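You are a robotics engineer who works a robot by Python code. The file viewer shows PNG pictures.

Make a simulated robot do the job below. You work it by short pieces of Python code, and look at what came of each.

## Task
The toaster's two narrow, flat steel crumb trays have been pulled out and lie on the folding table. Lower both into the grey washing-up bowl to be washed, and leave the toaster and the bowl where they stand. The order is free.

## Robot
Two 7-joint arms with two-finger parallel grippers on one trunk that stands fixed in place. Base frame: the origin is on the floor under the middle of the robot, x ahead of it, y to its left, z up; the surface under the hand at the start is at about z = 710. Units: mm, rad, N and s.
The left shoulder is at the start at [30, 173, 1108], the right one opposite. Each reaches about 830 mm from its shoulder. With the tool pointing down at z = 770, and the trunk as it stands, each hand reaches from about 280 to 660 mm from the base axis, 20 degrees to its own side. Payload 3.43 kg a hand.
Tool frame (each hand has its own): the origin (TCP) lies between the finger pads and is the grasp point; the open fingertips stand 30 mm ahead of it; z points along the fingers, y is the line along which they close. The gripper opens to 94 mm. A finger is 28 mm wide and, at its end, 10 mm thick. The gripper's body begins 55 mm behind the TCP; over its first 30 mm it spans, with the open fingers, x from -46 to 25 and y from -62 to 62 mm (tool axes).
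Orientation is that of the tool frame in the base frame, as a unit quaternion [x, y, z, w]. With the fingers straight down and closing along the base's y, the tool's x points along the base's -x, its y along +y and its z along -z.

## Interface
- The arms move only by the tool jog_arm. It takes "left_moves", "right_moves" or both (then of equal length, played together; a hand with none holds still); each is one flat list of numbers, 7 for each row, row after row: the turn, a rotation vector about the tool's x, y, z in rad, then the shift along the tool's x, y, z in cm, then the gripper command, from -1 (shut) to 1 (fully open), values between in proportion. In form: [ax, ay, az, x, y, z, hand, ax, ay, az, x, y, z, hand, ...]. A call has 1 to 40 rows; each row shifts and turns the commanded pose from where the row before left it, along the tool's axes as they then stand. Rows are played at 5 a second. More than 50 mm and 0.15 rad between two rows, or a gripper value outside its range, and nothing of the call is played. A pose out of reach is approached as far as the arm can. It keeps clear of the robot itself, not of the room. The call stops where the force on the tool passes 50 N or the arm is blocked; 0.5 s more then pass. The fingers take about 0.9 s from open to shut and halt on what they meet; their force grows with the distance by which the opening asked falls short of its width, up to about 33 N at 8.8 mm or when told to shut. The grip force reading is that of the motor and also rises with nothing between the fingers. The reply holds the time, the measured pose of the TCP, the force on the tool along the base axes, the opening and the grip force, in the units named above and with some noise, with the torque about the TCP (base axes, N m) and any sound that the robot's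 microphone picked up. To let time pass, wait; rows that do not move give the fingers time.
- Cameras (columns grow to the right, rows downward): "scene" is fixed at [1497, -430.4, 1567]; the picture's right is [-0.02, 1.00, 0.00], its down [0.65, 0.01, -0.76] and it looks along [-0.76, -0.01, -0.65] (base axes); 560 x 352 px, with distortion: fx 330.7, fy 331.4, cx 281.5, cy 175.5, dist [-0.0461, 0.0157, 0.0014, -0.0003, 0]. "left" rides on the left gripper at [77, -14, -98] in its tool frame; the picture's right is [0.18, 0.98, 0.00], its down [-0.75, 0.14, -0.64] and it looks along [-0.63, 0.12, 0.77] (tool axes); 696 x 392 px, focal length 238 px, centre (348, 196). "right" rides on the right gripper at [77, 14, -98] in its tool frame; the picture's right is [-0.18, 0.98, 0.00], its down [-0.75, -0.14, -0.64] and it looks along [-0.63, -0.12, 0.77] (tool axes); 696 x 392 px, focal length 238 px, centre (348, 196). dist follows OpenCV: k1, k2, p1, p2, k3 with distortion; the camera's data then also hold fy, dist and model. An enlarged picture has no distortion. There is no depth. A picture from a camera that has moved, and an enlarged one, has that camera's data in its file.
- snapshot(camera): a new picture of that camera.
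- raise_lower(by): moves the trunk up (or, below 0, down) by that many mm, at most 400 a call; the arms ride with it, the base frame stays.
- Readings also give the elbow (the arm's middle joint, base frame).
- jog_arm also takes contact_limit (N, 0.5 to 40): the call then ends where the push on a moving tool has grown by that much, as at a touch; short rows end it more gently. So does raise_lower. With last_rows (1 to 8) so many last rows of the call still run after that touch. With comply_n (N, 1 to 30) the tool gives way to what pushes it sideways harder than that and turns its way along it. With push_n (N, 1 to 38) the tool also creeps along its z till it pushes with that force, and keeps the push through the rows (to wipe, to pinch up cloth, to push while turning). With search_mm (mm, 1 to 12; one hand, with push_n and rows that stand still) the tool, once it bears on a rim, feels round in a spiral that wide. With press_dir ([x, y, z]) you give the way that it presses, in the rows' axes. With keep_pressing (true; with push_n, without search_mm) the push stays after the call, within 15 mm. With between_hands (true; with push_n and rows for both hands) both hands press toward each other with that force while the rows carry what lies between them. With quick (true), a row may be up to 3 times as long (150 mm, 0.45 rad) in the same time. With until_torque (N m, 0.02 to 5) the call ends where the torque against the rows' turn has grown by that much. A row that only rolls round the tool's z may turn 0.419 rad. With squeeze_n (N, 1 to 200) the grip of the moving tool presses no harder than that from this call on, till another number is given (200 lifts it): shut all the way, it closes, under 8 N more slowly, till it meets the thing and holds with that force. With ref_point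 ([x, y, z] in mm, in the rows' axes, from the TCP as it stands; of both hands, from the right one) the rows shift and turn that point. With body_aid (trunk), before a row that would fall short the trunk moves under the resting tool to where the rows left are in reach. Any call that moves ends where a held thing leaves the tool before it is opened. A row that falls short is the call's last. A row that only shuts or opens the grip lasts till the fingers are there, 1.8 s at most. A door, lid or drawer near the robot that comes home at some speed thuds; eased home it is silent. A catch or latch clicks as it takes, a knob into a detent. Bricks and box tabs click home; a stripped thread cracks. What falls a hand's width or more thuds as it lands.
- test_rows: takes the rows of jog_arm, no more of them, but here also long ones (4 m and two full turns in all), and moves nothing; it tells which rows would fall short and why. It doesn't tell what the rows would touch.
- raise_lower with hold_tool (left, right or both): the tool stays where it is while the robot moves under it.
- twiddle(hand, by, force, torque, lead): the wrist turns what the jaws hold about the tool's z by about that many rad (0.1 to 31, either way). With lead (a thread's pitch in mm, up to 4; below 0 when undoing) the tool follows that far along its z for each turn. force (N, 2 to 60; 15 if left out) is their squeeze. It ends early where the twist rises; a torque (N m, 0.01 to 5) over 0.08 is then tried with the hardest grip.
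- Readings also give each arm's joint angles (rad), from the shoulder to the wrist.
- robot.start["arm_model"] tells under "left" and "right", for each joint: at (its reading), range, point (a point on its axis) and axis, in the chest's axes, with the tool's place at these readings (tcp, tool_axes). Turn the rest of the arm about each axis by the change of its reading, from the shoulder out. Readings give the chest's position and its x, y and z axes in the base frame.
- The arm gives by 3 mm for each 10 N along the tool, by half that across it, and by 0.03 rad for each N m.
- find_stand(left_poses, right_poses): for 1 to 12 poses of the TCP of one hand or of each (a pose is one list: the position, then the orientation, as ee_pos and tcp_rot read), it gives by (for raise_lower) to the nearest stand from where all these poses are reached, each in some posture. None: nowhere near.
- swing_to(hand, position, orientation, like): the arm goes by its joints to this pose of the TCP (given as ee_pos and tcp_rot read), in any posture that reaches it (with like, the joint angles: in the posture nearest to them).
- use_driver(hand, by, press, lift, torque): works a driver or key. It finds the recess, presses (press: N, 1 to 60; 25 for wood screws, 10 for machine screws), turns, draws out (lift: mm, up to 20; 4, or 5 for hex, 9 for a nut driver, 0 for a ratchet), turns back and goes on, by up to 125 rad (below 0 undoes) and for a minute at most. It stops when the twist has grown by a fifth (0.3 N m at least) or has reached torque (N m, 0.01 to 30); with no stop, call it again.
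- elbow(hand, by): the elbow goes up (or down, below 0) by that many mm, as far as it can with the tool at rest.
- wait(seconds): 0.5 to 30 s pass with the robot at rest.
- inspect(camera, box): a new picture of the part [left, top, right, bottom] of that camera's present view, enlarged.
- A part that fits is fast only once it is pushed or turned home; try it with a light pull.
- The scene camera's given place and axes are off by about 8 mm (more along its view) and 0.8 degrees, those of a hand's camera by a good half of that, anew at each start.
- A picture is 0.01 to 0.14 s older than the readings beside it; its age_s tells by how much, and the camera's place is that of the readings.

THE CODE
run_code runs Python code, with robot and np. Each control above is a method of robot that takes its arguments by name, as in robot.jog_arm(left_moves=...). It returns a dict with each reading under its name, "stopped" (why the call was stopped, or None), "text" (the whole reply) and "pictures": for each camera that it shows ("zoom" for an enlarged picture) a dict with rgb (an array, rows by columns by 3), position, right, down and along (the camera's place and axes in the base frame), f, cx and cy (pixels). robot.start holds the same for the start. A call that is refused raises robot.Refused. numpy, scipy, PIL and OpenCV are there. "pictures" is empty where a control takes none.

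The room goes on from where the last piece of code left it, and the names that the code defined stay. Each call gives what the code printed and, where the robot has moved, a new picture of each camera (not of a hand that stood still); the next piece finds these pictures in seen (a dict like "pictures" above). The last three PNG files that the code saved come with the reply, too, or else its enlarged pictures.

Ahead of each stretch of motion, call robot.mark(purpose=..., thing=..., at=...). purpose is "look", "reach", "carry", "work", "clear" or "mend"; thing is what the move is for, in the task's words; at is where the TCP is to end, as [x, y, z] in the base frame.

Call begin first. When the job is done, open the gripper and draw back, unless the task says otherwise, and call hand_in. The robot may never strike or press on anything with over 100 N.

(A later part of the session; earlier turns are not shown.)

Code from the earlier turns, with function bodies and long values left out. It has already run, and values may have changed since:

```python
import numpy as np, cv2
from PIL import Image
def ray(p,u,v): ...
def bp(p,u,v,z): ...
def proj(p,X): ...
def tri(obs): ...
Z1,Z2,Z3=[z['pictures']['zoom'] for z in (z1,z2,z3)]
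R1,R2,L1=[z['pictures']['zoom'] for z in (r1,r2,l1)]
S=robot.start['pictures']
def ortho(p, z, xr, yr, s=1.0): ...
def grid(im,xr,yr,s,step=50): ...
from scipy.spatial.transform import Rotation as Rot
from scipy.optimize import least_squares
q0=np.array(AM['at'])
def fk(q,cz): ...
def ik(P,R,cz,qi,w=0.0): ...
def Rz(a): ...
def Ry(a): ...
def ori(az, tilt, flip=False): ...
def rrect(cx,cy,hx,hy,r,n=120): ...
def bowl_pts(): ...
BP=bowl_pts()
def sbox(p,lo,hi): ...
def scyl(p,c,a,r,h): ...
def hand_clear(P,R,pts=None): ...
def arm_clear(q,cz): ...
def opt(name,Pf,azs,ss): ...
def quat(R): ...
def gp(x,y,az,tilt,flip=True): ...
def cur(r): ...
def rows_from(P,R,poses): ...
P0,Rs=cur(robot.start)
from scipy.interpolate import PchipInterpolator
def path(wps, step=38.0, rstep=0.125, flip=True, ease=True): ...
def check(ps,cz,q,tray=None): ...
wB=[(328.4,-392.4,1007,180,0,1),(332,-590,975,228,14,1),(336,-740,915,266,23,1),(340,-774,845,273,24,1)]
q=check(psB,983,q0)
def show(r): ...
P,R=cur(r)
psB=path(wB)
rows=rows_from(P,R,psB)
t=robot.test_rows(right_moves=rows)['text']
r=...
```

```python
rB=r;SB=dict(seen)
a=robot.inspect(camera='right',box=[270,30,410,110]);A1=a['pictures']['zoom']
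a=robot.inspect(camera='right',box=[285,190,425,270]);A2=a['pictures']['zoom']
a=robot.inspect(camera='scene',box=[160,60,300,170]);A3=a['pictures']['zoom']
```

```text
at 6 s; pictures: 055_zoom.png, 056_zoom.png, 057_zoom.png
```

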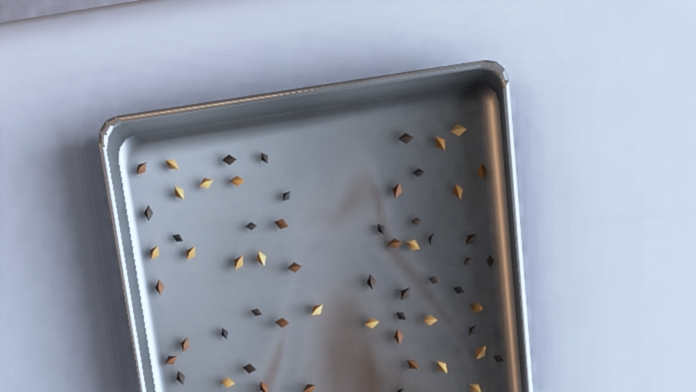

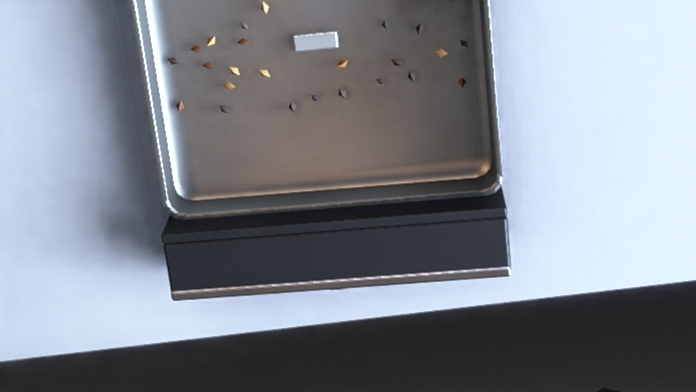

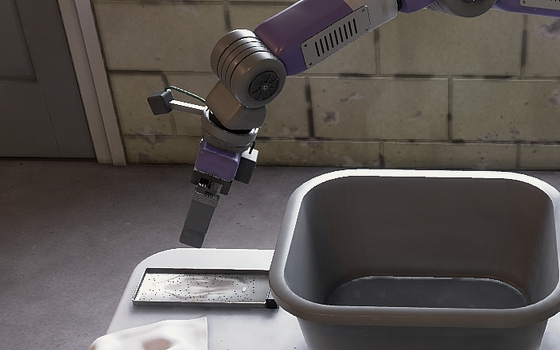

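```python
for z in (714,718,722):
    c=[bp(A1,97,121,z),bp(A1,508,57,z),bp(A2,503,194,z),bp(A2,168,220,z)]
    print(z,c,'w',np.linalg.norm(c[0]-c[1]).round(1),np.linalg.norm(c[2]-c[3]).round(1),'L',np.linalg.norm(c[1]-c[2]).round(1),np.linalg.norm(c[0]-c[3]).round(1))
print(tri([(A1,97,121),(Z2,151,201)]),tri([(A1,508,57),(Z2,177,142)]))
print(tri([(A1,97,121),(R1,301,293)]),tri([(A1,508,57),(R1,215,178)]))
P,R=cur(rB)
pic=SB['right']
a=robot.inspect(camera='right',box=[215,140,315,240]);F1=a['pictures']['zoom']
a=robot.inspect(camera='right',box=[395,115,495,215]);F2=a['pictures']['zoom']
ims=[]
for F in (F1,F2):
    im=F['rgb'].copy()
    for sx in(-14,14):
        for y in(-57,-47,47,57):
            u=proj(F,P+R@[sx,y,30]);cv2.circle(im,tuple(int(round(v)) for v in u),3,(255,0,0),1)
    ims.append(im)
Image.fromarray(np.vstack(ims)).save('f.png')
im=A3['rgb'].copy()
for t in ([0,0,0],[14,-52,30],[-14,-52,30],[0,0,-205],[77,14,-98],[-46,0,-55],[-46,0,-95]):
    u=proj(A3,P+R@t);cv2.circle(im,tuple(int(round(v)) for v in u),2,(255,0,0),1)
for p in BP[:200:2]:
    u=proj(A3,p);cv2.circle(im,tuple(int(round(v)) for v in u),1,(0,255,0),-1)
Image.fromarray(im).resize((1120,700),Image.LANCZOS).save('s.png')
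```

```text
714 [array([ 395.1, -880.1,  714. ]), array([ 315.6, -880.1,  714. ]), array([ 316.1, -692.3,  714. ]), array([ 395.2, -692.2,  714. ])] w 79.5 79.1 L 187.7 187.9
718 [array([ 394. , -878.9,  718. ]), array([ 315.8, -878.9,  718. ]), array([ 316.3, -694.2,  718. ]), array([ 394.1, -694. ,  718. ])] w 78.2 77.8 L 184.7 184.9
722 [array([ 392.9, -877.8,  722. ]), array([ 316. , -877.7,  722. ]), array([ 316.5, -696. ,  722. ]), array([ 393.1, -695.9,  722. ])] w 77.0 76.6 L 181.7 181.9
(array([ 390.9, -872. ,  725.9]), [array([ 9.7, 26.9]), array([-6.3, -1.1])]) (array([ 315.4, -871.8,  724.5]), [array([ 6.8, 32.2]), array([-6.9, -1. ])])
(array([ 385. , -871.3,  743.7]), [array([12.3, -1.1]), array([1.7, 3.1])]) (array([ 313.5, -875. ,  734.5]), [array([18.4, -8.8]), array([5.7, 4.7])])
at 6 s; pictures: f.png, s.png
```

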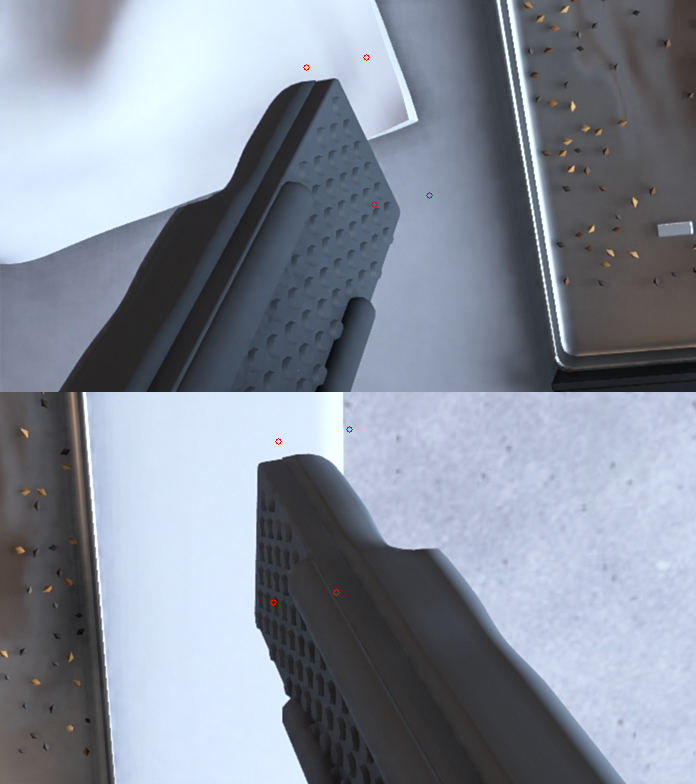

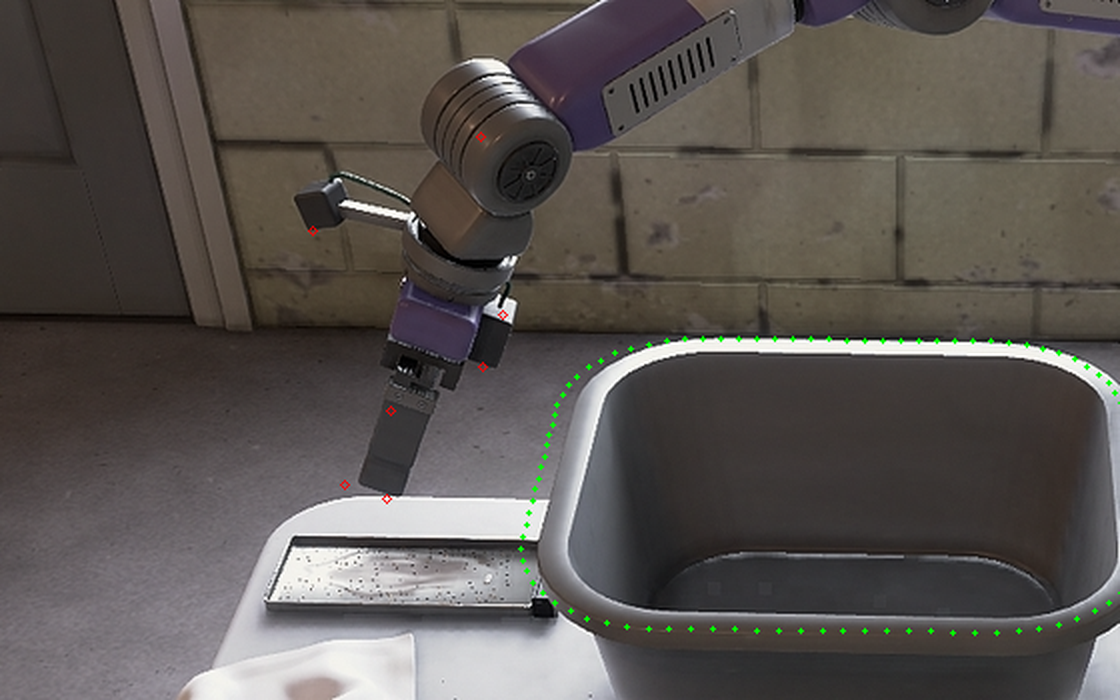

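```python
P,R=cur(r)
ps=path([(*P,273,24,1),(351,-778,765,271.5,24,1)],step=30)
rows=rows_from(P,R,ps)
print(robot.test_rows(right_moves=rows)['text'])
r=robot.jog_arm(right_moves=rows);show(r)
a=robot.inspect(camera='right',box=[200,90,500,260]);A4=a['pictures']['zoom']
a=robot.inspect(camera='scene',box=[170,85,270,165]);A5=a['pictures']['zoom']
```

```text
every row is in reach
t 7.2 stop None P [ 349.2 -779.5  765.2] z-axis [0.006, -0.408, -0.913] y-axis [-1.0, -0.021, 0.003]
F [-0.4, -0.5, -1.1] T [-0.04, -0.01, 0.02] gap 93.8 gf 0.1 q [1.019, 1.031, 0.049, 0.611, -0.552, 0.881, -2.382] elbow [184.4, -455.9, 1025.4] chest [0.5, 0.4, 983.7]
at 7 s; pictures: scene, right, 062_zoom.png, 063_zoom.png
```

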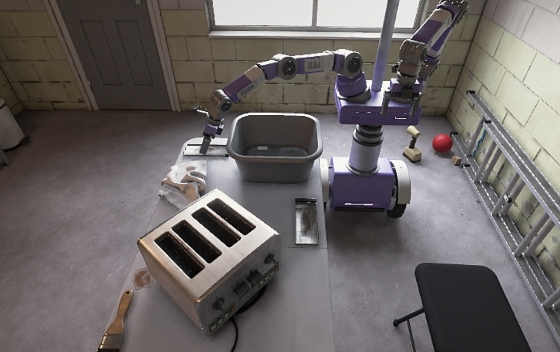

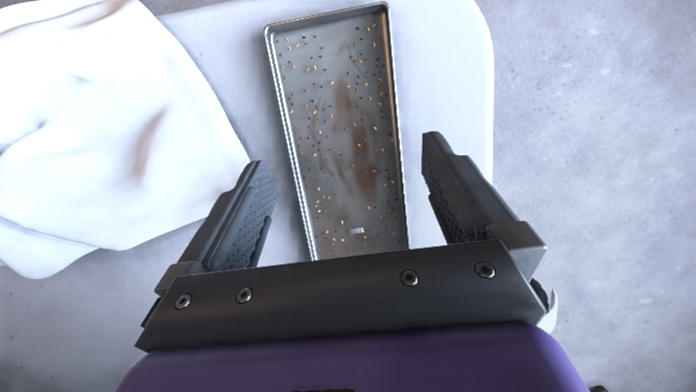

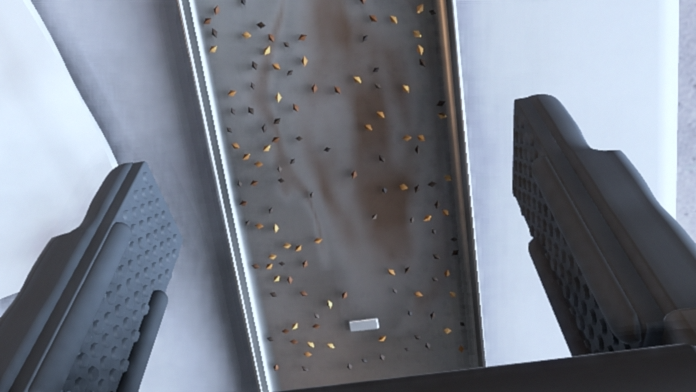

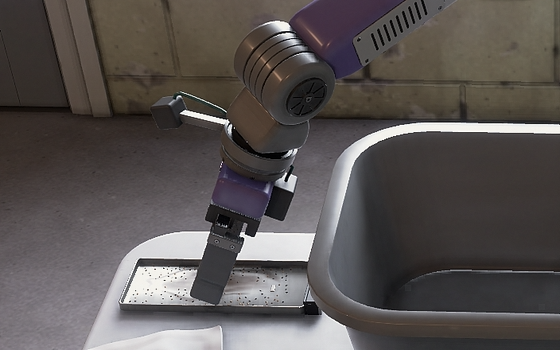

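```python
rB2=r;SB2=dict(seen)
# calibrate hand camera from finger corners + tray corners in two views
def corr(p,pose,d):
    P,R=pose;dR=R@Rot.from_rotvec(d[3:6]).as_matrix()@R.T
    o=dict(p);o['position']=p['position']+R@d[:3]
    for k in('right','down','along'):o[k]=dR@p[k]
    return o
pB=cur(rB);pB2=cur(rB2);pS=cur(robot.start)
def resid(v):
    d=v[:6];x0,x1,y0,zr,hw,hx=v[6:12];out=[]
    for F,uv,t in[(F1,(336,79),(hx,-hw,30)),(F1,(400,213),(-hx,-hw,30)),(F2,(258,71),(hx,hw,30)),(F2,(256,235),(-hx,hw,30))]:
        out+=list((proj(corr(F,pB,d),pB[0]+pB[1]@t)-uv)/4)
    for pic,pose,uv,X,s in[(A1,pB,(97,121),(x1,y0,zr),6),(A1,pB,(508,57),(x0,y0,zr),6),(SB2['right'],pB2,(263.5,24.5),(x1,y0,zr),2),(SB2['right'],pB2,(388.5,0.5),(x0,y0,zr),2),(R1,pS,(299,294),(x1,y0,zr),3),(R1,pS,(212,178),(x0,y0,zr),3)]:
        out+=list((proj(corr(pic,pose,d),X)-uv)/s)
    out+=list(d[:3]/2.8)+list(d[3:]/0.005)+[(hw-47.5)/.7,(hx-13)/1.5,(zr-719)/4]
    return np.array(out)
s=least_squares(resid,np.r_[np.zeros(6),313,391,-879,719,47.5,13],x_scale=np.r_[1,1,1,.005,.005,.005,np.ones(6)])
print(np.round(s.x,4).tolist(),s.fun)
DC=s.x[:6]
A4c=corr(A4,pB2,DC)
for z in(716,720):
    print(z,[bp(A4c,*uv,z) for uv in[(178,0),(260,391),(456,0),(484,365)]])
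print('tcp',pB2[0],'corners',pB2[0]+pB2[1]@[-14,-47,30],pB2[0]+pB2[1]@[-14,47,30])
```

```text
[1.3184, 2.8672, 2.589, -0.0062, 0.0022, -0.0051, 311.378, 387.283, -880.6141, 720.6062, 47.6377, 14.0023] [-0.1 -0.   0.3  0.8  0.1  0.2 -0.2 -1.   0.9 -0.3  0.2  0.1 -0.9  0.5
 -0.3 -0.4  0.8 -0.6 -0.3  0.2  0.5  1.   0.9 -1.2  0.4 -1.   0.2  0.7
  0.4]
716 [array([ 388.2, -845. ,  716. ]), array([ 388.1, -717.9,  716. ]), array([ 310. , -832.8,  716. ]), array([ 311. , -719.4,  716. ])]
720 [array([ 386.9, -844.2,  720. ]), array([ 386.8, -720.1,  720. ]), array([ 310.6, -832.3,  720. ]), array([ 311.5, -721.6,  720. ])]
tcp [ 349.2 -779.5  765.2] corners [ 396.1 -778.   732. ] [ 302.1 -779.9  732.2]
at 7 s; pictures: none, as the robot has not moved
```

```python
def down_rows(R,steps,g,d=(0,0,-1)):
    out=[]
    for s in steps: out+=[0,0,0]+list(R.T@np.array(d,float)*s/10)+[g]
    return [float(v) for v in out]
P,R=cur(r)
rows=down_rows(R,[5,5,4,3,2,2,2,2,2,2],1)+down_rows(R,[-1.2],1)
r=robot.jog_arm(right_moves=rows,contact_limit=3,last_rows=1);show(r);print(r['text'][:300])
a=robot.inspect(camera='right',box=[200,90,500,260]);A4=a['pictures']['zoom']
a=robot.inspect(camera='scene',box=[170,90,270,165]);A5=a['pictures']['zoom']
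```

```text
t 9.9 stop None P [ 350.8 -778.8  743.3] z-axis [0.006, -0.408, -0.913] y-axis [-1.0, -0.021, 0.003]
F [0.3, 0.6, 0.2] T [0.0, 0.02, 0.02] gap 93.8 gf 0.0 q [1.023, 1.073, 0.042, 0.6, -0.553, 0.852, -2.372] elbow [186.7, -455.5, 1011.8] chest [0.5, 0.3, 983.7]
time: 9.9
left_ee_pos: [429.0, -29.6, 983.3]
left_tcp_rot: [0.0, 1.0, 0.0, 0.0]
left_wrist_force: [0.8, 0.8, 0.6]
left_torque: [0.02, 0.0, 0.01]
left_finger_gap: 94.1
left_gripper_force: 0.0
left_joint angles: [-0.597, 0.578, -0.028, 1.559, -0.297, 1.215, 0.707]
left_elbow: [203.6, 151.6, 1257.1]
ri
at 10 s; pictures: scene, right, 066_zoom.png, 067_zoom.png
```

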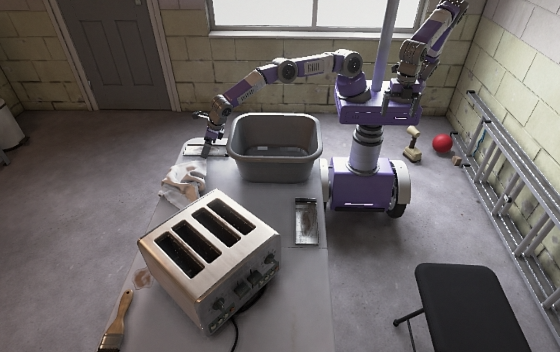

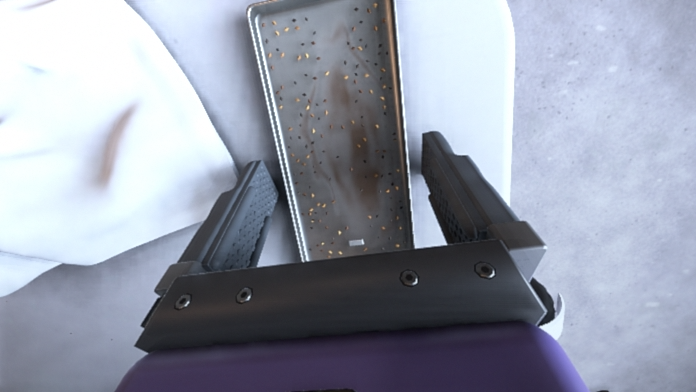

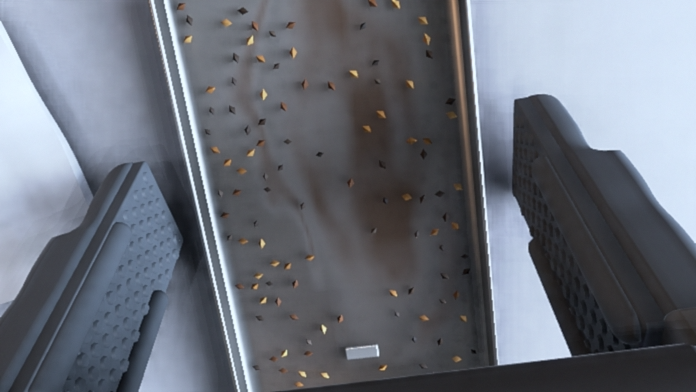

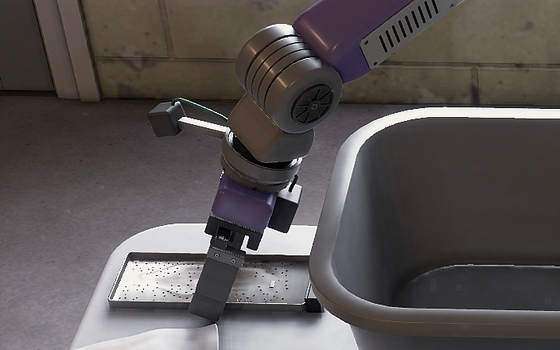

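```python
print(r['text']);print({k:v for k,v in r.items() if k not in robot.start})
```

```text
time: 9.9
left_ee_pos: [429.0, -29.6, 983.3]
left_tcp_rot: [0.0, 1.0, 0.0, 0.0]
left_wrist_force: [0.8, 0.8, 0.6]
left_torque: [0.02, 0.0, 0.01]
left_finger_gap: 94.1
left_gripper_force: 0.0
left_joint angles: [-0.597, 0.578, -0.028, 1.559, -0.297, 1.215, 0.707]
left_elbow: [203.6, 151.6, 1257.1]
right_ee_pos: [350.8, -778.8, 743.3]
right_tcp_rot: [0.699, -0.684, 0.148, 0.147]
right_wrist_force: [0.3, 0.6, 0.2]
right_torque: [0.0, 0.02, 0.02]
right_finger_gap: 93.8
right_gripper_force: 0.0
right_joint angles: [1.023, 1.073, 0.042, 0.6, -0.553, 0.852, -2.372]
right_elbow: [186.7, -455.5, 1011.8]
right joints allow a turn about the tool's z of: [5.76, -0.698]
a touch in row 10; it went on from row 11
trunk travel left (down, up): [-102.0, 308.0]
chest position: [0.5, 0.3, 983.7]
chest axes: [[1.0, 0.0, 0.0], [0.0, 1.0, 0.0], [0.0, 0.0, 1.0]]
{"right joints allow a turn about the tool's z of": [5.76, -0.698], 'a touch in row 10; it went on from row 11': ''}
at 10 s; pictures: none, as the robot has not moved
```

```python
r=robot.jog_arm(right_moves=[0,0,0,0,0,0,-1],squeeze_n=25);show(r)
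a=robot.inspect(camera='right',box=[200,90,500,260]);A4=a['pictures']['zoom']
```

```text
t 11.3 stop None P [ 350.9 -778.8  743.6] z-axis [0.006, -0.408, -0.913] y-axis [-1.0, -0.021, 0.003]
F [0.1, 0.0, 1.6] T [-0.02, -0.02, 0.02] gap 77.4 gf 22.7 q [1.023, 1.072, 0.044, 0.6, -0.553, 0.85, -2.372] elbow [184.4, -456.0, 1010.8] chest [0.5, 0.3, 983.7]
at 11 s; pictures: scene, right, 070_zoom.png
```

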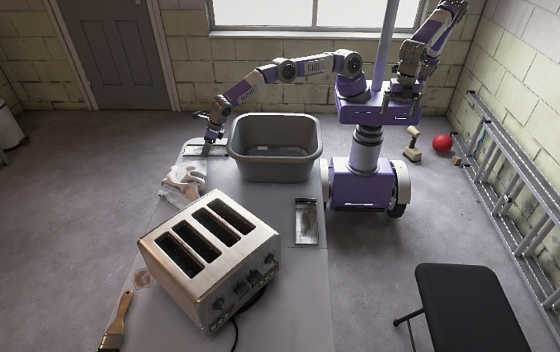

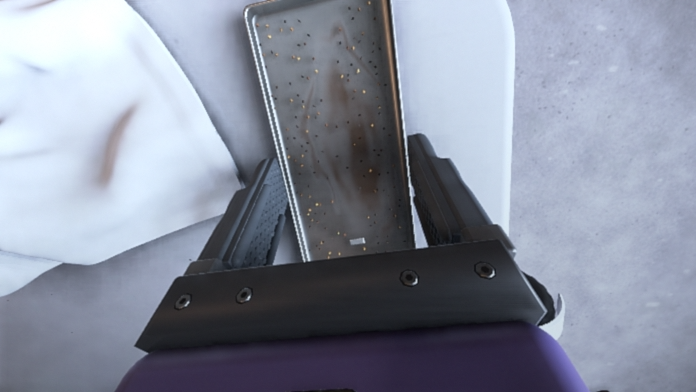

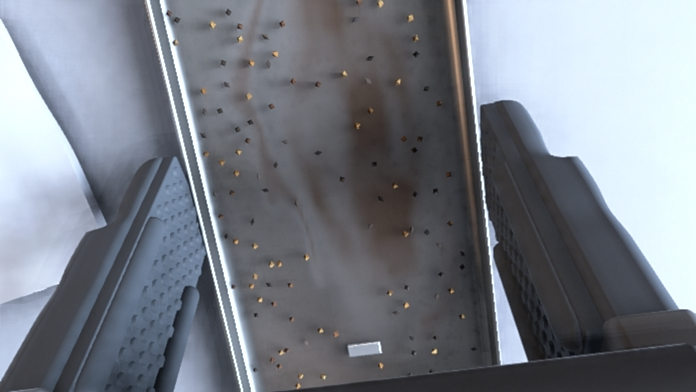

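```python
rG=r
Sc=corr(S['right'],pS,DC)
ims=[]
xr=(250,620);yr=(-690,-280)
for z in (714,862):
    ims.append(grid(ortho(Sc,z,xr,yr,.6),xr,yr,.6))
Image.fromarray(np.hstack(ims)).save('bowl.png')
P,R=cur(r)
Rt=R.T@Rz(271.2)
trayB=([-103,-40,-34],[103,40,-16],Rt)
wC=[(*P,271.2,24.1,-1),(345,-779,785,271.2,24.1,-1),(327,-775,875,270,24.1,-1),(322,-745,925,263,24.1,-1),(355,-590,938,228,24.1,-1),(415,-455,925,188,24.1,-1),(430,-433,880,180,24.1,-1)]
psC=path(wC,step=30,rstep=.11)
q=check(psC,983.7,np.array(r['right_joint angles']),trayB)
print(robot.test_rows(right_moves=rows_from(P,R,psC))['text'])
check(path([wC[-1],(430,-433,748,180,24.1,-1)]),983.7,q,trayB);
```

```text
[ 349.6 -778.9  753.5] reach 613.0 err 0.0 link 24 q [ 1.02  1.05  0.05  0.61 -0.55  0.86 -2.38]
[ 346.6 -779.   774.7] reach 610.0 err 0.0 link 33 q [ 1.02  0.99  0.05  0.66 -0.55  0.87 -2.38]
[ 341.7 -778.8  802.9] reach 607.0 err 0.0 plate 38 q [ 1.02  0.93  0.05  0.7  -0.54  0.9  -2.39]
[ 335.5 -778.   830.8] reach 604.0 err 0.0 tray 31 q [ 1.02  0.86  0.06  0.73 -0.54  0.92 -2.4 ]
[ 329.6 -776.4  858.7] reach 602.0 err 0.0 tray 10 q [ 1.02  0.8   0.06  0.76 -0.53  0.96 -2.41]
[ 325.6 -772.4  886.6] reach 601.0 err 0.0 tray 8 q [ 1.02  0.75  0.06  0.77 -0.53  1.   -2.4 ]
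[ 323.  -759.8  912. ] reach 596.0 err 0.0 tray 17 q [ 0.99  0.68  0.04  0.83 -0.54  1.03 -2.33]
[ 322.3 -737.2  926.8] reach 584.0 err 0.0 tray 31 q [ 0.93  0.6   0.    0.95 -0.57  1.05 -2.18]
[ 325.7 -709.8  931.2] reach 571.0 err 0.0 tray 35 q [ 0.86  0.55 -0.04  1.06 -0.61  1.06 -2.  ]
[ 331.  -682.1  934.1] reach 560.0 err 0.0 tray 38 q [ 0.78  0.51 -0.07  1.14 -0.64  1.09 -1.83]
[ 337.4 -654.6  936. ] reach 551.0 err 0.0 tray 40 q [ 0.71  0.48 -0.09  1.21 -0.66  1.13 -1.66]
[ 344.2 -628.   937.3] reach 545.0 err 0.0 tray 41 q [ 0.65  0.47 -0.11  1.25 -0.68  1.19 -1.51]
[ 351.3 -602.7  937.9] reach 541.0 err 0.0 tray 42 q [ 0.59  0.47 -0.12  1.28 -0.68  1.24 -1.36]
[ 358.3 -579.3  937.9] reach 539.0 err 0.0 tray 42 q [ 0.54  0.47 -0.13  1.29 -0.67  1.3  -1.22]
[ 366.1 -557.3  937.5] reach 539.0 err 0.0 tray 41 q [ 0.49  0.48 -0.13  1.29 -0.65  1.35 -1.1 ]
[ 374.6 -536.   936.6] reach 540.0 err 0.0 tray 40 q [ 0.45  0.5  -0.14  1.28 -0.62  1.41 -0.97]
[ 383.5 -515.6  935.1] reach 543.0 err 0.0 tray 39 q [ 0.42  0.52 -0.14  1.26 -0.58  1.45 -0.85]
[ 393.  -495.8  933. ] reach 546.0 err 0.0 tray 37 q [ 0.39  0.55 -0.15  1.24 -0.54  1.5  -0.74]
[ 402.8 -476.7  930.1] reach 550.0 err 0.0 tray 36 q [ 0.36  0.58 -0.15  1.21 -0.5   1.54 -0.62]
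[ 413.  -458.4  926. ] reach 554.0 err 0.0 tray 38 q [ 0.34  0.61 -0.15  1.18 -0.45  1.57 -0.51]
[ 422.5 -443.3  908.7] reach 556.0 err 0.0 tray 34 q [ 0.33  0.65 -0.16  1.17 -0.41  1.56 -0.4 ]
[ 427.6 -436.1  889.2] reach 555.0 err 0.0 tray 36 q [ 0.33  0.69 -0.16  1.18 -0.39  1.53 -0.35]
[ 430. -433.  880.] reach 555.0 err 0.0 tray 37 q [ 0.33  0.71 -0.16  1.18 -0.38  1.52 -0.32]
every row is in reach
[ 430. -433.  869.] reach 554.0 err 0.0 tray 36 q [ 0.33  0.72 -0.16  1.19 -0.38  1.49 -0.32]
[ 430.  -433.   845.4] reach 551.0 err 0.0 tray 32 q [ 0.35  0.75 -0.16  1.21 -0.38  1.44 -0.31]
[ 430. -433.  814.] reach 549.0 err 0.0 tray 27 q [ 0.37  0.8  -0.16  1.22 -0.38  1.38 -0.3 ]
[ 430.  -433.   782.6] reach 549.0 err 0.0 tray 22 q [ 0.38  0.85 -0.16  1.22 -0.38  1.32 -0.29]
[ 430. -433.  759.] reach 550.0 err 0.0 tray 18 q [ 0.4   0.9  -0.17  1.21 -0.38  1.28 -0.28]
[ 430. -433.  748.] reach 551.0 err 0.0 tray 17 q [ 0.4   0.92 -0.17  1.21 -0.38  1.27 -0.28]
at 11 s; pictures: scene, bowl.png
```

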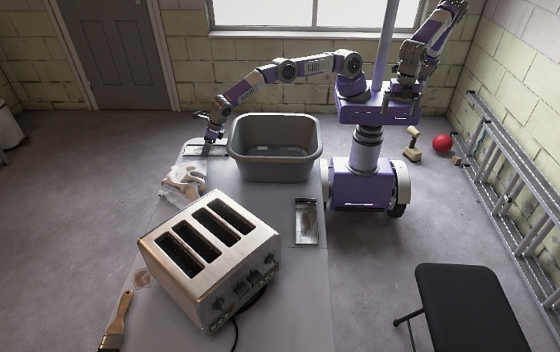

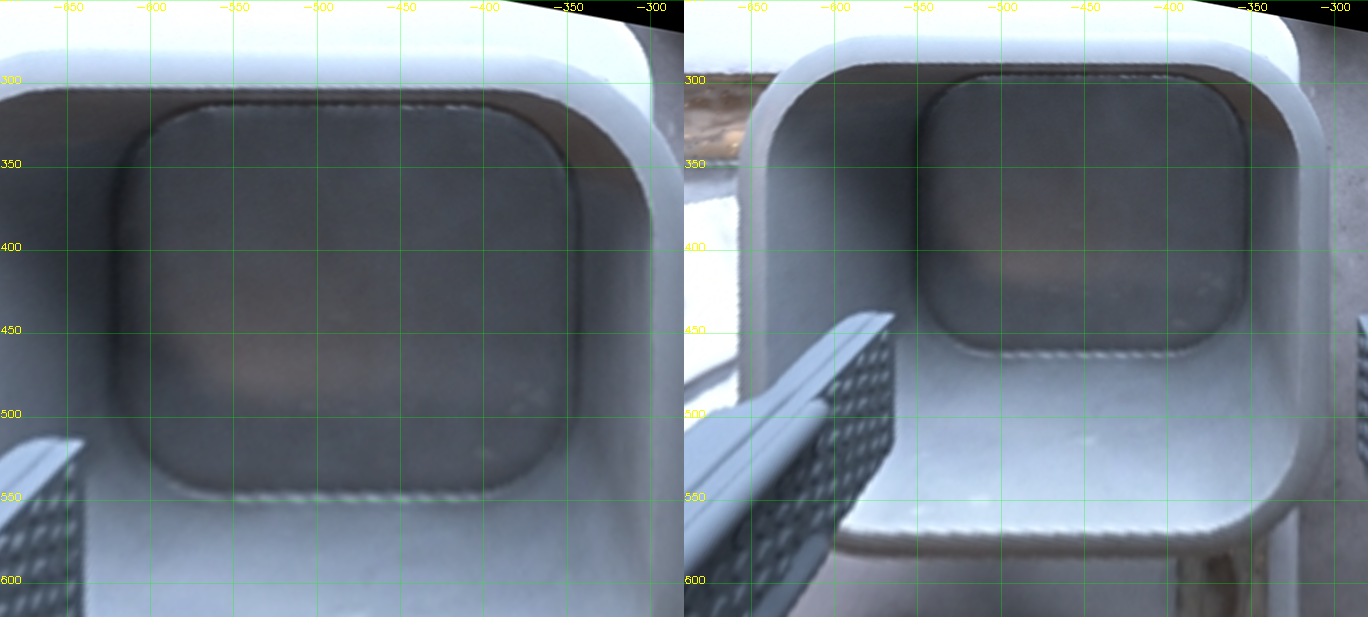

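```python
robot.mark(purpose='carry',thing='crumb tray beside the cloth',at=[430,-433,748])
P,R=cur(r)
wL=[(*P,271.2,24.1,-1),(347,-780,770,271.2,24.1,-1),(325,-786,830,271.2,24.1,-1)]
ps=path(wL,step=22)
q=check(ps,983.7,np.array(r['right_joint angles']),trayB)
r=robot.jog_arm(right_moves=rows_from(P,R,ps));show(r)
a=robot.inspect(camera='scene',box=[165,70,275,165]);A5=a['pictures']['zoom']
a=robot.inspect(camera='right',box=[200,90,500,260]);A4=a['pictures']['zoom']
```

```text
[ 350.3 -779.   749.7] reach 613.0 err 0.0 link 23 q [ 1.02  1.06  0.05  0.6  -0.55  0.86 -2.38]
[ 348.4 -779.6  762.7] reach 612.0 err 0.0 link 29 q [ 1.02  1.03  0.05  0.62 -0.55  0.87 -2.38]
[ 344.8 -780.7  779.8] reach 610.0 err 0.0 link 37 q [ 1.03  0.99  0.05  0.65 -0.55  0.88 -2.39]
[ 339.7 -782.   796.5] reach 609.0 err 0.0 plate 39 q [ 1.03  0.95  0.06  0.67 -0.54  0.9  -2.4 ]
[ 333.4 -783.8  812.8] reach 607.0 err 0.0 tray 44 q [ 1.04  0.91  0.06  0.7  -0.54  0.91 -2.42]
[ 327.8 -785.3  824.6] reach 606.0 err 0.0 tray 40 q [ 1.05  0.88  0.07  0.71 -0.53  0.92 -2.43]
[ 325. -786.  830.] reach 606.0 err 0.0 tray 36 q [ 1.05  0.87  0.07  0.72 -0.53  0.92 -2.44]
t 13.2 stop None P [ 323.5 -785.6  830.8] z-axis [0.007, -0.407, -0.914] y-axis [-1.0, -0.019, 0.001]
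F [-0.3, -0.6, -1.1] T [-0.01, 0.03, -0.01] gap 77.3 gf 22.1 q [1.052, 0.866, 0.066, 0.723, -0.525, 0.922, -2.436] elbow [165.9, -455.0, 1075.7] chest [0.6, 0.2, 983.7]
at 13 s; pictures: scene, right, 075_zoom.png, 076_zoom.png
```

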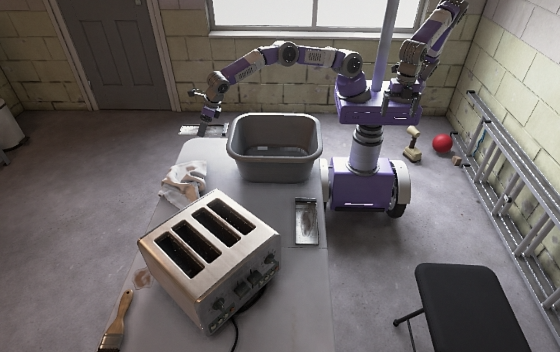

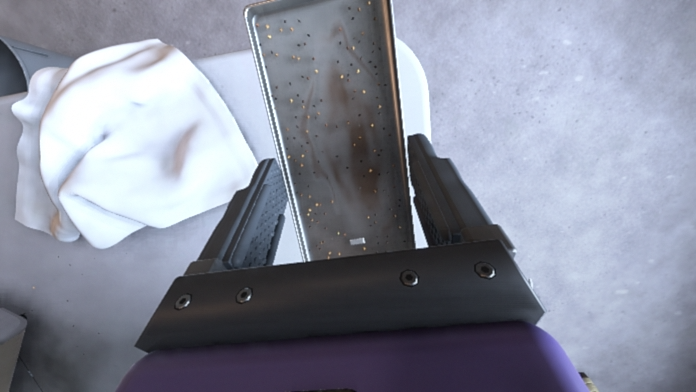

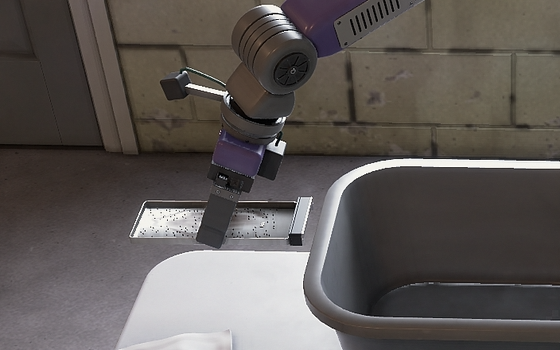

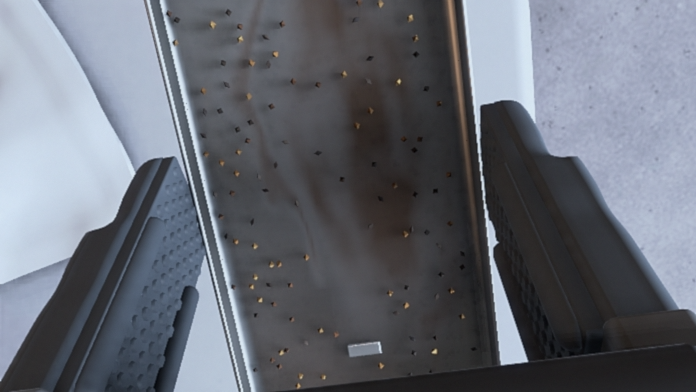

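```python
P,R=cur(r)
wC=[(*P,271.2,24.1,-1),(310,-786,885,271,24.1,-1),(312,-755,930,264,24.1,-1),(352,-595,942,228,24.1,-1),(415,-455,928,188,24.1,-1),(430,-433,870,180,24.1,-1),(430,-433,800,180,24.1,-1)]
psC=path(wC,step=30,rstep=.11)
q=check(psC,983.7,np.array(r['right_joint angles']),trayB)
rows=rows_from(P,R,psC)
t=robot.test_rows(right_moves=rows)['text'];print(t)
if 'every row is in reach' in t:
    r=robot.jog_arm(right_moves=rows);show(r)
```

```text
[ 320.1 -785.8  840.3] reach 604.0 err 0.0 tray 27 q [ 1.06  0.84  0.07  0.74 -0.52  0.93 -2.44]
[ 313.6 -786.   860.9] reach 603.0 err 0.0 tray 20 q [ 1.06  0.8   0.08  0.75 -0.51  0.95 -2.46]
[ 310.  -785.6  889.5] reach 605.0 err 0.0 tray 21 q [ 1.06  0.76  0.08  0.73 -0.51  1.01 -2.48]
[ 310.7 -773.2  915.2] reach 601.0 err 0.0 tray 24 q [ 1.03  0.7   0.06  0.78 -0.52  1.05 -2.41]
[ 312.5 -750.3  931. ] reach 590.0 err 0.0 tray 35 q [ 0.97  0.62  0.02  0.9  -0.55  1.05 -2.26]
[ 316.9 -722.6  935.2] reach 576.0 err 0.0 tray 39 q [ 0.9   0.55 -0.02  1.02 -0.59  1.06 -2.08]
[ 323.2 -694.6  938. ] reach 564.0 err 0.0 tray 42 q [ 0.82  0.51 -0.05  1.11 -0.63  1.09 -1.9 ]
[ 330.4 -666.9  939.9] reach 555.0 err 0.0 tray 44 q [ 0.75  0.48 -0.08  1.18 -0.66  1.13 -1.73]
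[ 338.  -639.8  941.2] reach 548.0 err 0.0 tray 45 q [ 0.68  0.47 -0.1   1.23 -0.67  1.18 -1.56]
[ 346.  -613.8  941.8] reach 543.0 err 0.0 tray 46 q [ 0.62  0.46 -0.11  1.26 -0.68  1.24 -1.41]
[ 353.9 -589.4  942. ] reach 541.0 err 0.0 tray 46 q [ 0.56  0.47 -0.12  1.27 -0.67  1.29 -1.27]
[ 362.3 -566.2  941.6] reach 541.0 err 0.0 tray 46 q [ 0.51  0.48 -0.13  1.27 -0.65  1.35 -1.14]
[ 371.3 -543.9  940.7] reach 542.0 err 0.0 tray 45 q [ 0.47  0.5  -0.13  1.27 -0.63  1.41 -1.01]
[ 380.8 -522.2  939.3] reach 544.0 err 0.0 tray 43 q [ 0.43  0.52 -0.13  1.25 -0.59  1.46 -0.88]
[ 390.6 -501.1  937.2] reach 547.0 err 0.0 tray 41 q [ 0.4   0.54 -0.14  1.23 -0.56  1.5  -0.76]
[ 400.7 -480.8  934.3] reach 551.0 err 0.0 tray 40 q [ 0.37  0.57 -0.14  1.21 -0.51  1.54 -0.64]
[ 411.2 -461.5  930.1] reach 554.0 err 0.0 tray 40 q [ 0.34  0.6  -0.14  1.18 -0.47  1.58 -0.52]
[ 421.5 -444.9  915.6] reach 557.0 err 0.0 tray 37 q [ 0.33  0.64 -0.15  1.17 -0.42  1.58 -0.41]
[ 428.1 -435.6  889.2] reach 556.0 err 0.0 tray 36 q [ 0.33  0.69 -0.15  1.17 -0.39  1.54 -0.34]
[ 430.  -433.   860.6] reach 553.0 err 0.0 tray 35 q [ 0.34  0.73 -0.15  1.19 -0.38  1.48 -0.31]
[ 430.  -433.   831.8] reach 550.0 err 0.0 tray 30 q [ 0.36  0.77 -0.15  1.21 -0.38  1.42 -0.3 ]
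[ 430.  -433.   810.1] reach 549.0 err 0.0 tray 27 q [ 0.37  0.81 -0.15  1.22 -0.38  1.37 -0.29]
[ 430. -433.  800.] reach 549.0 err 0.0 tray 25 q [ 0.38  0.82 -0.16  1.22 -0.38  1.35 -0.29]
every row is in reach
t 18.3 stop None P [ 427.8 -431.8  798.8] z-axis [-0.405, -0.003, -0.914] y-axis [-0.004, 1.0, -0.001]
F [-0.9, 0.6, -1.0] T [0.01, -0.03, 0.02] gap 77.3 gf 22.4 q [0.358, 0.819, -0.188, 1.243, -0.368, 1.332, -0.302] elbow [269.4, -332.0, 1134.7] chest [0.5, 0.2, 983.7]
at 18 s; pictures: scene, right
```

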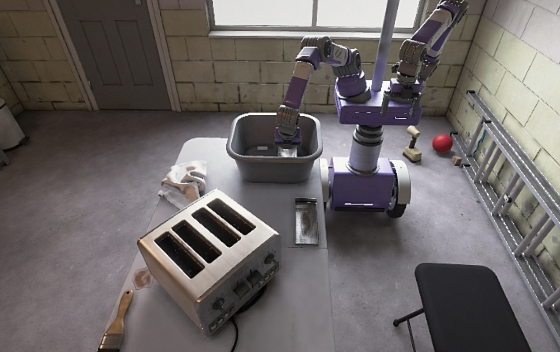

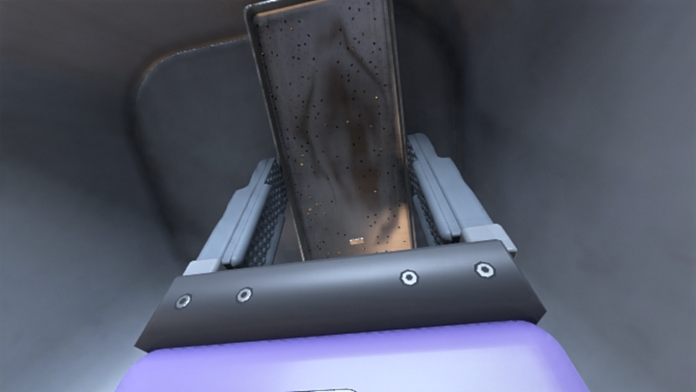

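```python
pc=corr(seen['right'],cur(r),DC)
xr=(280,600);yr=(-660,-300)
im=ortho(pc,714,xr,yr,.5);im=np.clip(255*(im/255.)**.6,0,255).astype('u1')
Image.fromarray(grid(im,xr,yr,.5)).save('fl.png')
P,R=cur(r)
print('tray far corners',bp(pc,244,6,P[2]-23))
```

```text
tray far corners [ 327.1 -467.5  775.8]
at 18 s; pictures: fl.png
```

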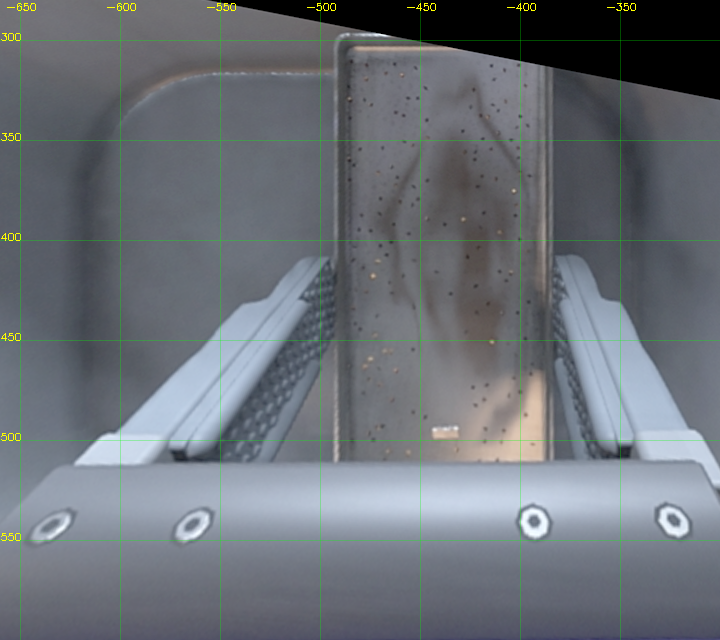

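```python
P,R=cur(r)
Rn=ori(180,24.1,True)
ps=[(np.array([429.5,-432,787]),Rn,-1),(np.array([430,-432,774]),Rn,-1)]+[(np.array([430,-432,z]),Rn,-1) for z in (766,760,756,753,750,748,746,744,742,740,738)]
r=robot.jog_arm(right_moves=rows_from(P,R,ps),contact_limit=3);show(r)
print([l for l in r['text'].split('\n') if not l.startswith(('left','right_','chest','trunk'))])
```

```text
t 21.8 stop stopped in row 11 (right hand): the force on the tool changed by as much as was asked; the commanded pose now lies on the row's line, as far along as the tool got P [ 431.6 -433.2  746.6] z-axis [-0.407, -0.001, -0.913] y-axis [0.003, 1.0, -0.003]
F [0.1, 0.0, 0.6] T [0.0, 0.1, 0.0] gap 77.3 gf 22.6 q [0.391, 0.927, -0.19, 1.203, -0.361, 1.26, -0.29] elbow [285.4, -336.3, 1102.2] chest [0.4, 0.4, 983.7]
['time: 21.8', "right joints allow a turn about the tool's z of: [4.014, -2.967]", "stopped in row 11 (right hand): the force on the tool changed by as much as was asked; the commanded pose now lies on the row's line, as far along as the tool got"]
at 22 s; pictures: scene, right
```

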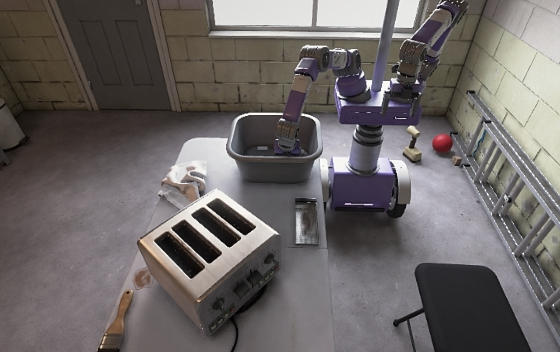

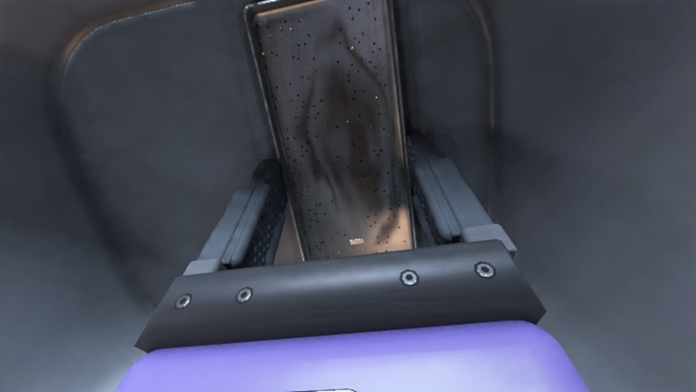

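```python
R2c=corr(R2,pS,DC)
print('A far corners',bp(R2c,316,281,720),bp(R2c,417,268,720))
P,R=cur(r)
wA=[(*P,180,24.1,1),(432,-434,800,180,22,1),(440,-436,880,170,14,1),(490,-420,935,115,8,1),(600,-385,935,45,18,1),(680,-366,895,5,26,1),(696,-365,845,0,27,1)]
psA=path(wA,step=40,rstep=.135)
print(len(psA))
q=check(psA,983.7,np.array(r['right_joint angles']))
print(robot.test_rows(right_moves=rows_from(P,R,psA))['text'])
for x,tilt,az in[(700,25,0),(705,26,0),(708,27,0),(712,28,0),(708,27,-4),(720,31,0)]:
    Pg,Rg=gp(x,-365,az,tilt);Pg[2]-=1
    print(x,tilt,az);check([(Pg,Rg,1)],983.7,q)
    Pp=np.array([436-(741-x),-531,Pg[2]+3]);check([(Pp,ori(0,tilt,True),1)],983.7,q,([-102+741-x,-40,-34],[102+741-x,40,-16],ori(0,tilt,True).T))
```

```text
A far corners [ 838.6 -400.5  720. ] [ 838.2 -326.5  720. ]
29
[ 431.6 -433.4  760.2] reach 551.0 err 0.0 fing 31 q [ 0.38  0.9  -0.19  1.21 -0.36  1.28 -0.3 ]
[ 431.9 -433.8  789.3] reach 547.0 err 0.0 fing 37 q [ 0.37  0.83 -0.19  1.24 -0.36  1.3  -0.3 ]
[ 433.3 -434.7  828.1] reach 542.0 err 0.0 fing 44 q [ 0.36  0.74 -0.18  1.27 -0.34  1.32 -0.3 ]
[ 437.3 -435.7  866.3] reach 540.0 err 0.0 fing 50 q [ 0.35  0.65 -0.18  1.28 -0.3   1.33 -0.24]
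[ 443.  -435.8  888.5] reach 544.0 err 0.0 fing 53 q [ 0.34  0.61 -0.19  1.26 -0.26  1.35 -0.15]
[ 449.1 -434.6  902.1] reach 548.0 err 0.0 fing 54 q [ 0.33  0.6  -0.2   1.23 -0.22  1.36 -0.04]
[ 455.2 -432.8  912.6] reach 551.0 err 0.0 fing 58 q [ 0.31  0.59 -0.22  1.21 -0.19  1.37  0.07]
[ 461.6 -430.5  920.8] reach 554.0 err 0.0 fing 62 q [ 0.3   0.59 -0.23  1.19 -0.16  1.38  0.19]
[ 468.2 -427.9  927. ] reach 557.0 err 0.0 fing 66 q [ 0.28  0.59 -0.25  1.16 -0.13  1.39  0.31]
[ 475.3 -425.2  931.5] reach 560.0 err 0.0 fing 60 q [ 0.27  0.6  -0.27  1.14 -0.1   1.39  0.43]
[ 482.8 -422.4  934.2] reach 563.0 err 0.0 fing 54 q [ 0.25  0.61 -0.29  1.12 -0.07  1.39  0.56]
[ 491.  -419.7  935. ] reach 567.0 err 0.0 fing 49 q [ 0.24  0.63 -0.31  1.09 -0.05  1.39  0.68]
[ 500.2 -416.7  935. ] reach 571.0 err 0.0 fing 45 q [ 0.23  0.65 -0.32  1.06 -0.01  1.4   0.81]
[ 510.3 -413.3  935. ] reach 577.0 err 0.0 fing 42 q [ 0.22  0.68 -0.34  1.01  0.02  1.41  0.93]
[ 521.2 -409.7  935. ] reach 582.0 err 0.0 fing 41 q [ 0.22  0.71 -0.35  0.96  0.06  1.42  1.05]
[ 532.7 -405.8  935. ] reach 588.0 err 0.0 fing 41 q [ 0.22  0.74 -0.36  0.92  0.1   1.43  1.18]
[ 544.7 -401.8  935. ] reach 592.0 err 0.0 fing 41 q [ 0.22  0.77 -0.37  0.87  0.15  1.43  1.3 ]
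[ 557.1 -397.8  935. ] reach 596.0 err 0.0 fing 41 q [ 0.22  0.79 -0.37  0.83  0.19  1.42  1.43]
[ 569.9 -393.8  935. ] reach 599.0 err 0.0 fing 40 q [ 0.22  0.81 -0.38  0.8   0.22  1.41  1.55]
[ 582.8 -389.9  935. ] reach 601.0 err 0.0 fing 40 q [ 0.21  0.83 -0.39  0.77  0.26  1.38  1.68]
[ 596.  -386.1  935. ] reach 602.0 err 0.0 fing 40 q [ 0.2   0.84 -0.4   0.76  0.29  1.34  1.81]
[ 609.2 -382.4  934.4] reach 603.0 err 0.0 fing 40 q [ 0.18  0.86 -0.42  0.75  0.31  1.29  1.93]
[ 622.6 -378.6  931.5] reach 602.0 err 0.0 fing 43 q [ 0.16  0.87 -0.44  0.76  0.33  1.23  2.06]
[ 636.4 -374.8  926.4] reach 601.0 err 0.0 fing 52 q [ 0.14  0.88 -0.46  0.77  0.35  1.16  2.19]
[ 650.8 -371.1  918.9] reach 600.0 err 0.0 fing 65 q [ 0.11  0.9  -0.49  0.78  0.36  1.08  2.31]
[ 666.6 -367.8  907.8] reach 601.0 err 0.0 fing 79 q [ 0.09  0.94 -0.53  0.78  0.38  1.    2.45]
[ 684.6 -365.6  886.2] reach 604.0 err 0.0 plate 65 q [ 0.08  1.01 -0.56  0.74  0.39  0.93  2.58]
[ 692.6 -365.1  858.2] reach 605.0 err 0.0 plate 48 q [ 0.09  1.07 -0.56  0.73  0.4   0.87  2.62]
[ 696. -365.  845.] reach 606.0 err 0.0 plate 44 q [ 0.1   1.1  -0.57  0.71  0.41  0.85  2.64]
every row is in reach
700 25 0
[ 700.  -365.   743.1] reach 616.0 err 0.0 link 14 q [ 0.19  1.32 -0.55  0.54  0.42  0.81  2.65]
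[ 395.  -531.   746.1] reach 456.0 err 0.0 link 10 q [ 0.88  0.58 -0.03  1.73  0.5   0.33  1.72]
705 26 0
[ 705.  -365.   743.1] reach 618.0 err 0.0 link 16 q [ 0.2   1.34 -0.54  0.5   0.43  0.81  2.65]
[ 400.  -531.   746.1] reach 457.0 err 0.0 link 12 q [0.91 0.59 0.01 1.73 0.5  0.32 1.72]
708 27 0
[ 708.  -365.   743.1] reach 618.0 err 0.0 wrist 15 q [ 0.21  1.34 -0.54  0.5   0.43  0.79  2.65]
[ 403.  -531.   746.1] reach 457.0 err 0.0 wrist 11 q [0.94 0.59 0.05 1.73 0.49 0.3  1.72]
712 28 0
[ 712.  -365.   743.1] reach 619.0 err 0.0 wrist 14 q [ 0.21  1.36 -0.53  0.48  0.44  0.78  2.65]
[ 407.  -531.   746.1] reach 458.0 err 0.0 wrist 10 q [0.98 0.6  0.1  1.72 0.47 0.29 1.72]
708 27 -4
[ 708.  -365.   743.1] reach 616.0 err 0.0 wrist 17 q [ 0.18  1.34 -0.57  0.54  0.43  0.76  2.73]
[ 403.  -531.   746.1] reach 457.0 err 0.0 wrist 11 q [0.94 0.59 0.05 1.73 0.49 0.3  1.72]
720 31 0
[ 720.  -365.   742.9] reach 618.0 err 0.0 wrist 8 q [ 0.22  1.35 -0.51  0.5   0.46  0.72  2.61]
[ 415.  -531.   745.9] reach 458.0 err 0.0 wrist 5 q [1.09 0.62 0.25 1.72 0.4  0.24 1.75]
at 27 s; pictures: scene
```

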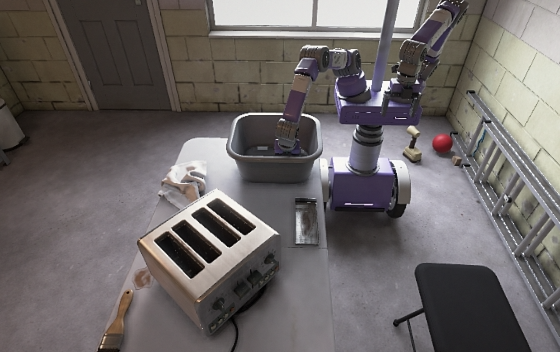

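```python
robot.mark(purpose='clear',thing='crumb tray beside the cloth',at=[432,-434,800])
r=robot.jog_arm(right_moves=[0,0,0,0,0,0,1]);show(r)
rel1=r
assert r['right_finger_gap']>88
robot.mark(purpose='reach',thing='crumb tray beside the toaster',at=[704,-364,743])
P,R=cur(r)
wA[0]=(*P,180,24.1,1);wA[-2]=(679,-365,895,4,25,1);wA[-1]=(694,-364,835,-1,26,1)
psA=path(wA,step=40,rstep=.135)
r=robot.jog_arm(right_moves=rows_from(P,R,psA));show(r)
```

```text
t 28.5 stop None P [ 431.6 -433.2  746.6] z-axis [-0.407, -0.002, -0.913] y-axis [0.002, 1.0, -0.002]
F [0.1, -0.9, -0.4] T [0.01, -0.02, 0.0] gap 94.0 gf 0.1 q [0.391, 0.927, -0.188, 1.203, -0.361, 1.26, -0.291] elbow [285.4, -336.3, 1102.2] chest [0.5, 0.3, 983.7]
t 35.2 stop None P [ 693.7 -363.3  835.9] z-axis [0.436, -0.002, -0.9] y-axis [-0.015, -1.0, -0.006]
F [0.3, -0.6, -0.2] T [0.02, 0.03, 0.0] gap 94.0 gf 0.1 q [0.094, 1.117, -0.581, 0.712, 0.412, 0.853, 2.663] elbow [330.4, -256.7, 1077.2] chest [0.4, 0.3, 983.7]
at 35 s; pictures: scene, right
```

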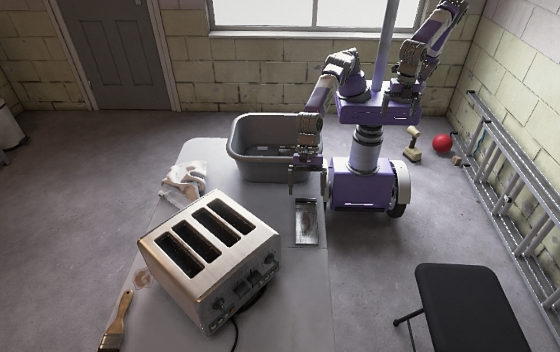

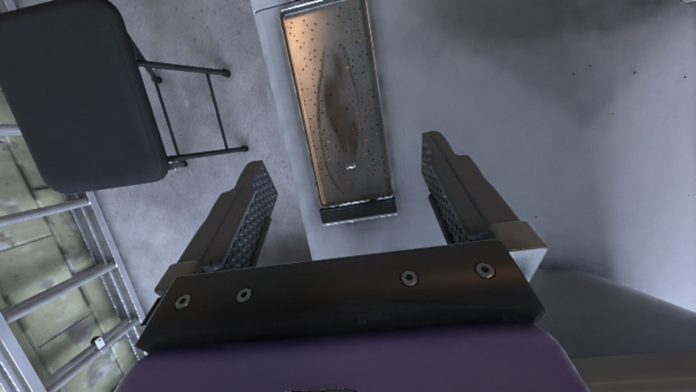

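```python
rA=r;pA=cur(r)
a=robot.inspect(camera='right',box=[200,0,480,240]);B1=corr(a['pictures']['zoom'],pA,DC)
xr=(600,880);yr=(-460,-270)
im=ortho(B1,720,xr,yr,.35)
Image.fromarray(grid(im,xr,yr,.35,20)).save('ta.png')
lp=robot.snapshot(camera='left')['pictures']['left']
xr=(380,700);yr=(-520,-240)
ims=[grid(ortho(p,z,xr,yr,.6),xr,yr,.6,20) for p,z in((lp,855),(S['left'],855),(Sc,855))]
Image.fromarray(np.hstack(ims)).save('rim.png')
```

```text
at 41 s; pictures: ta.png, rim.png
```

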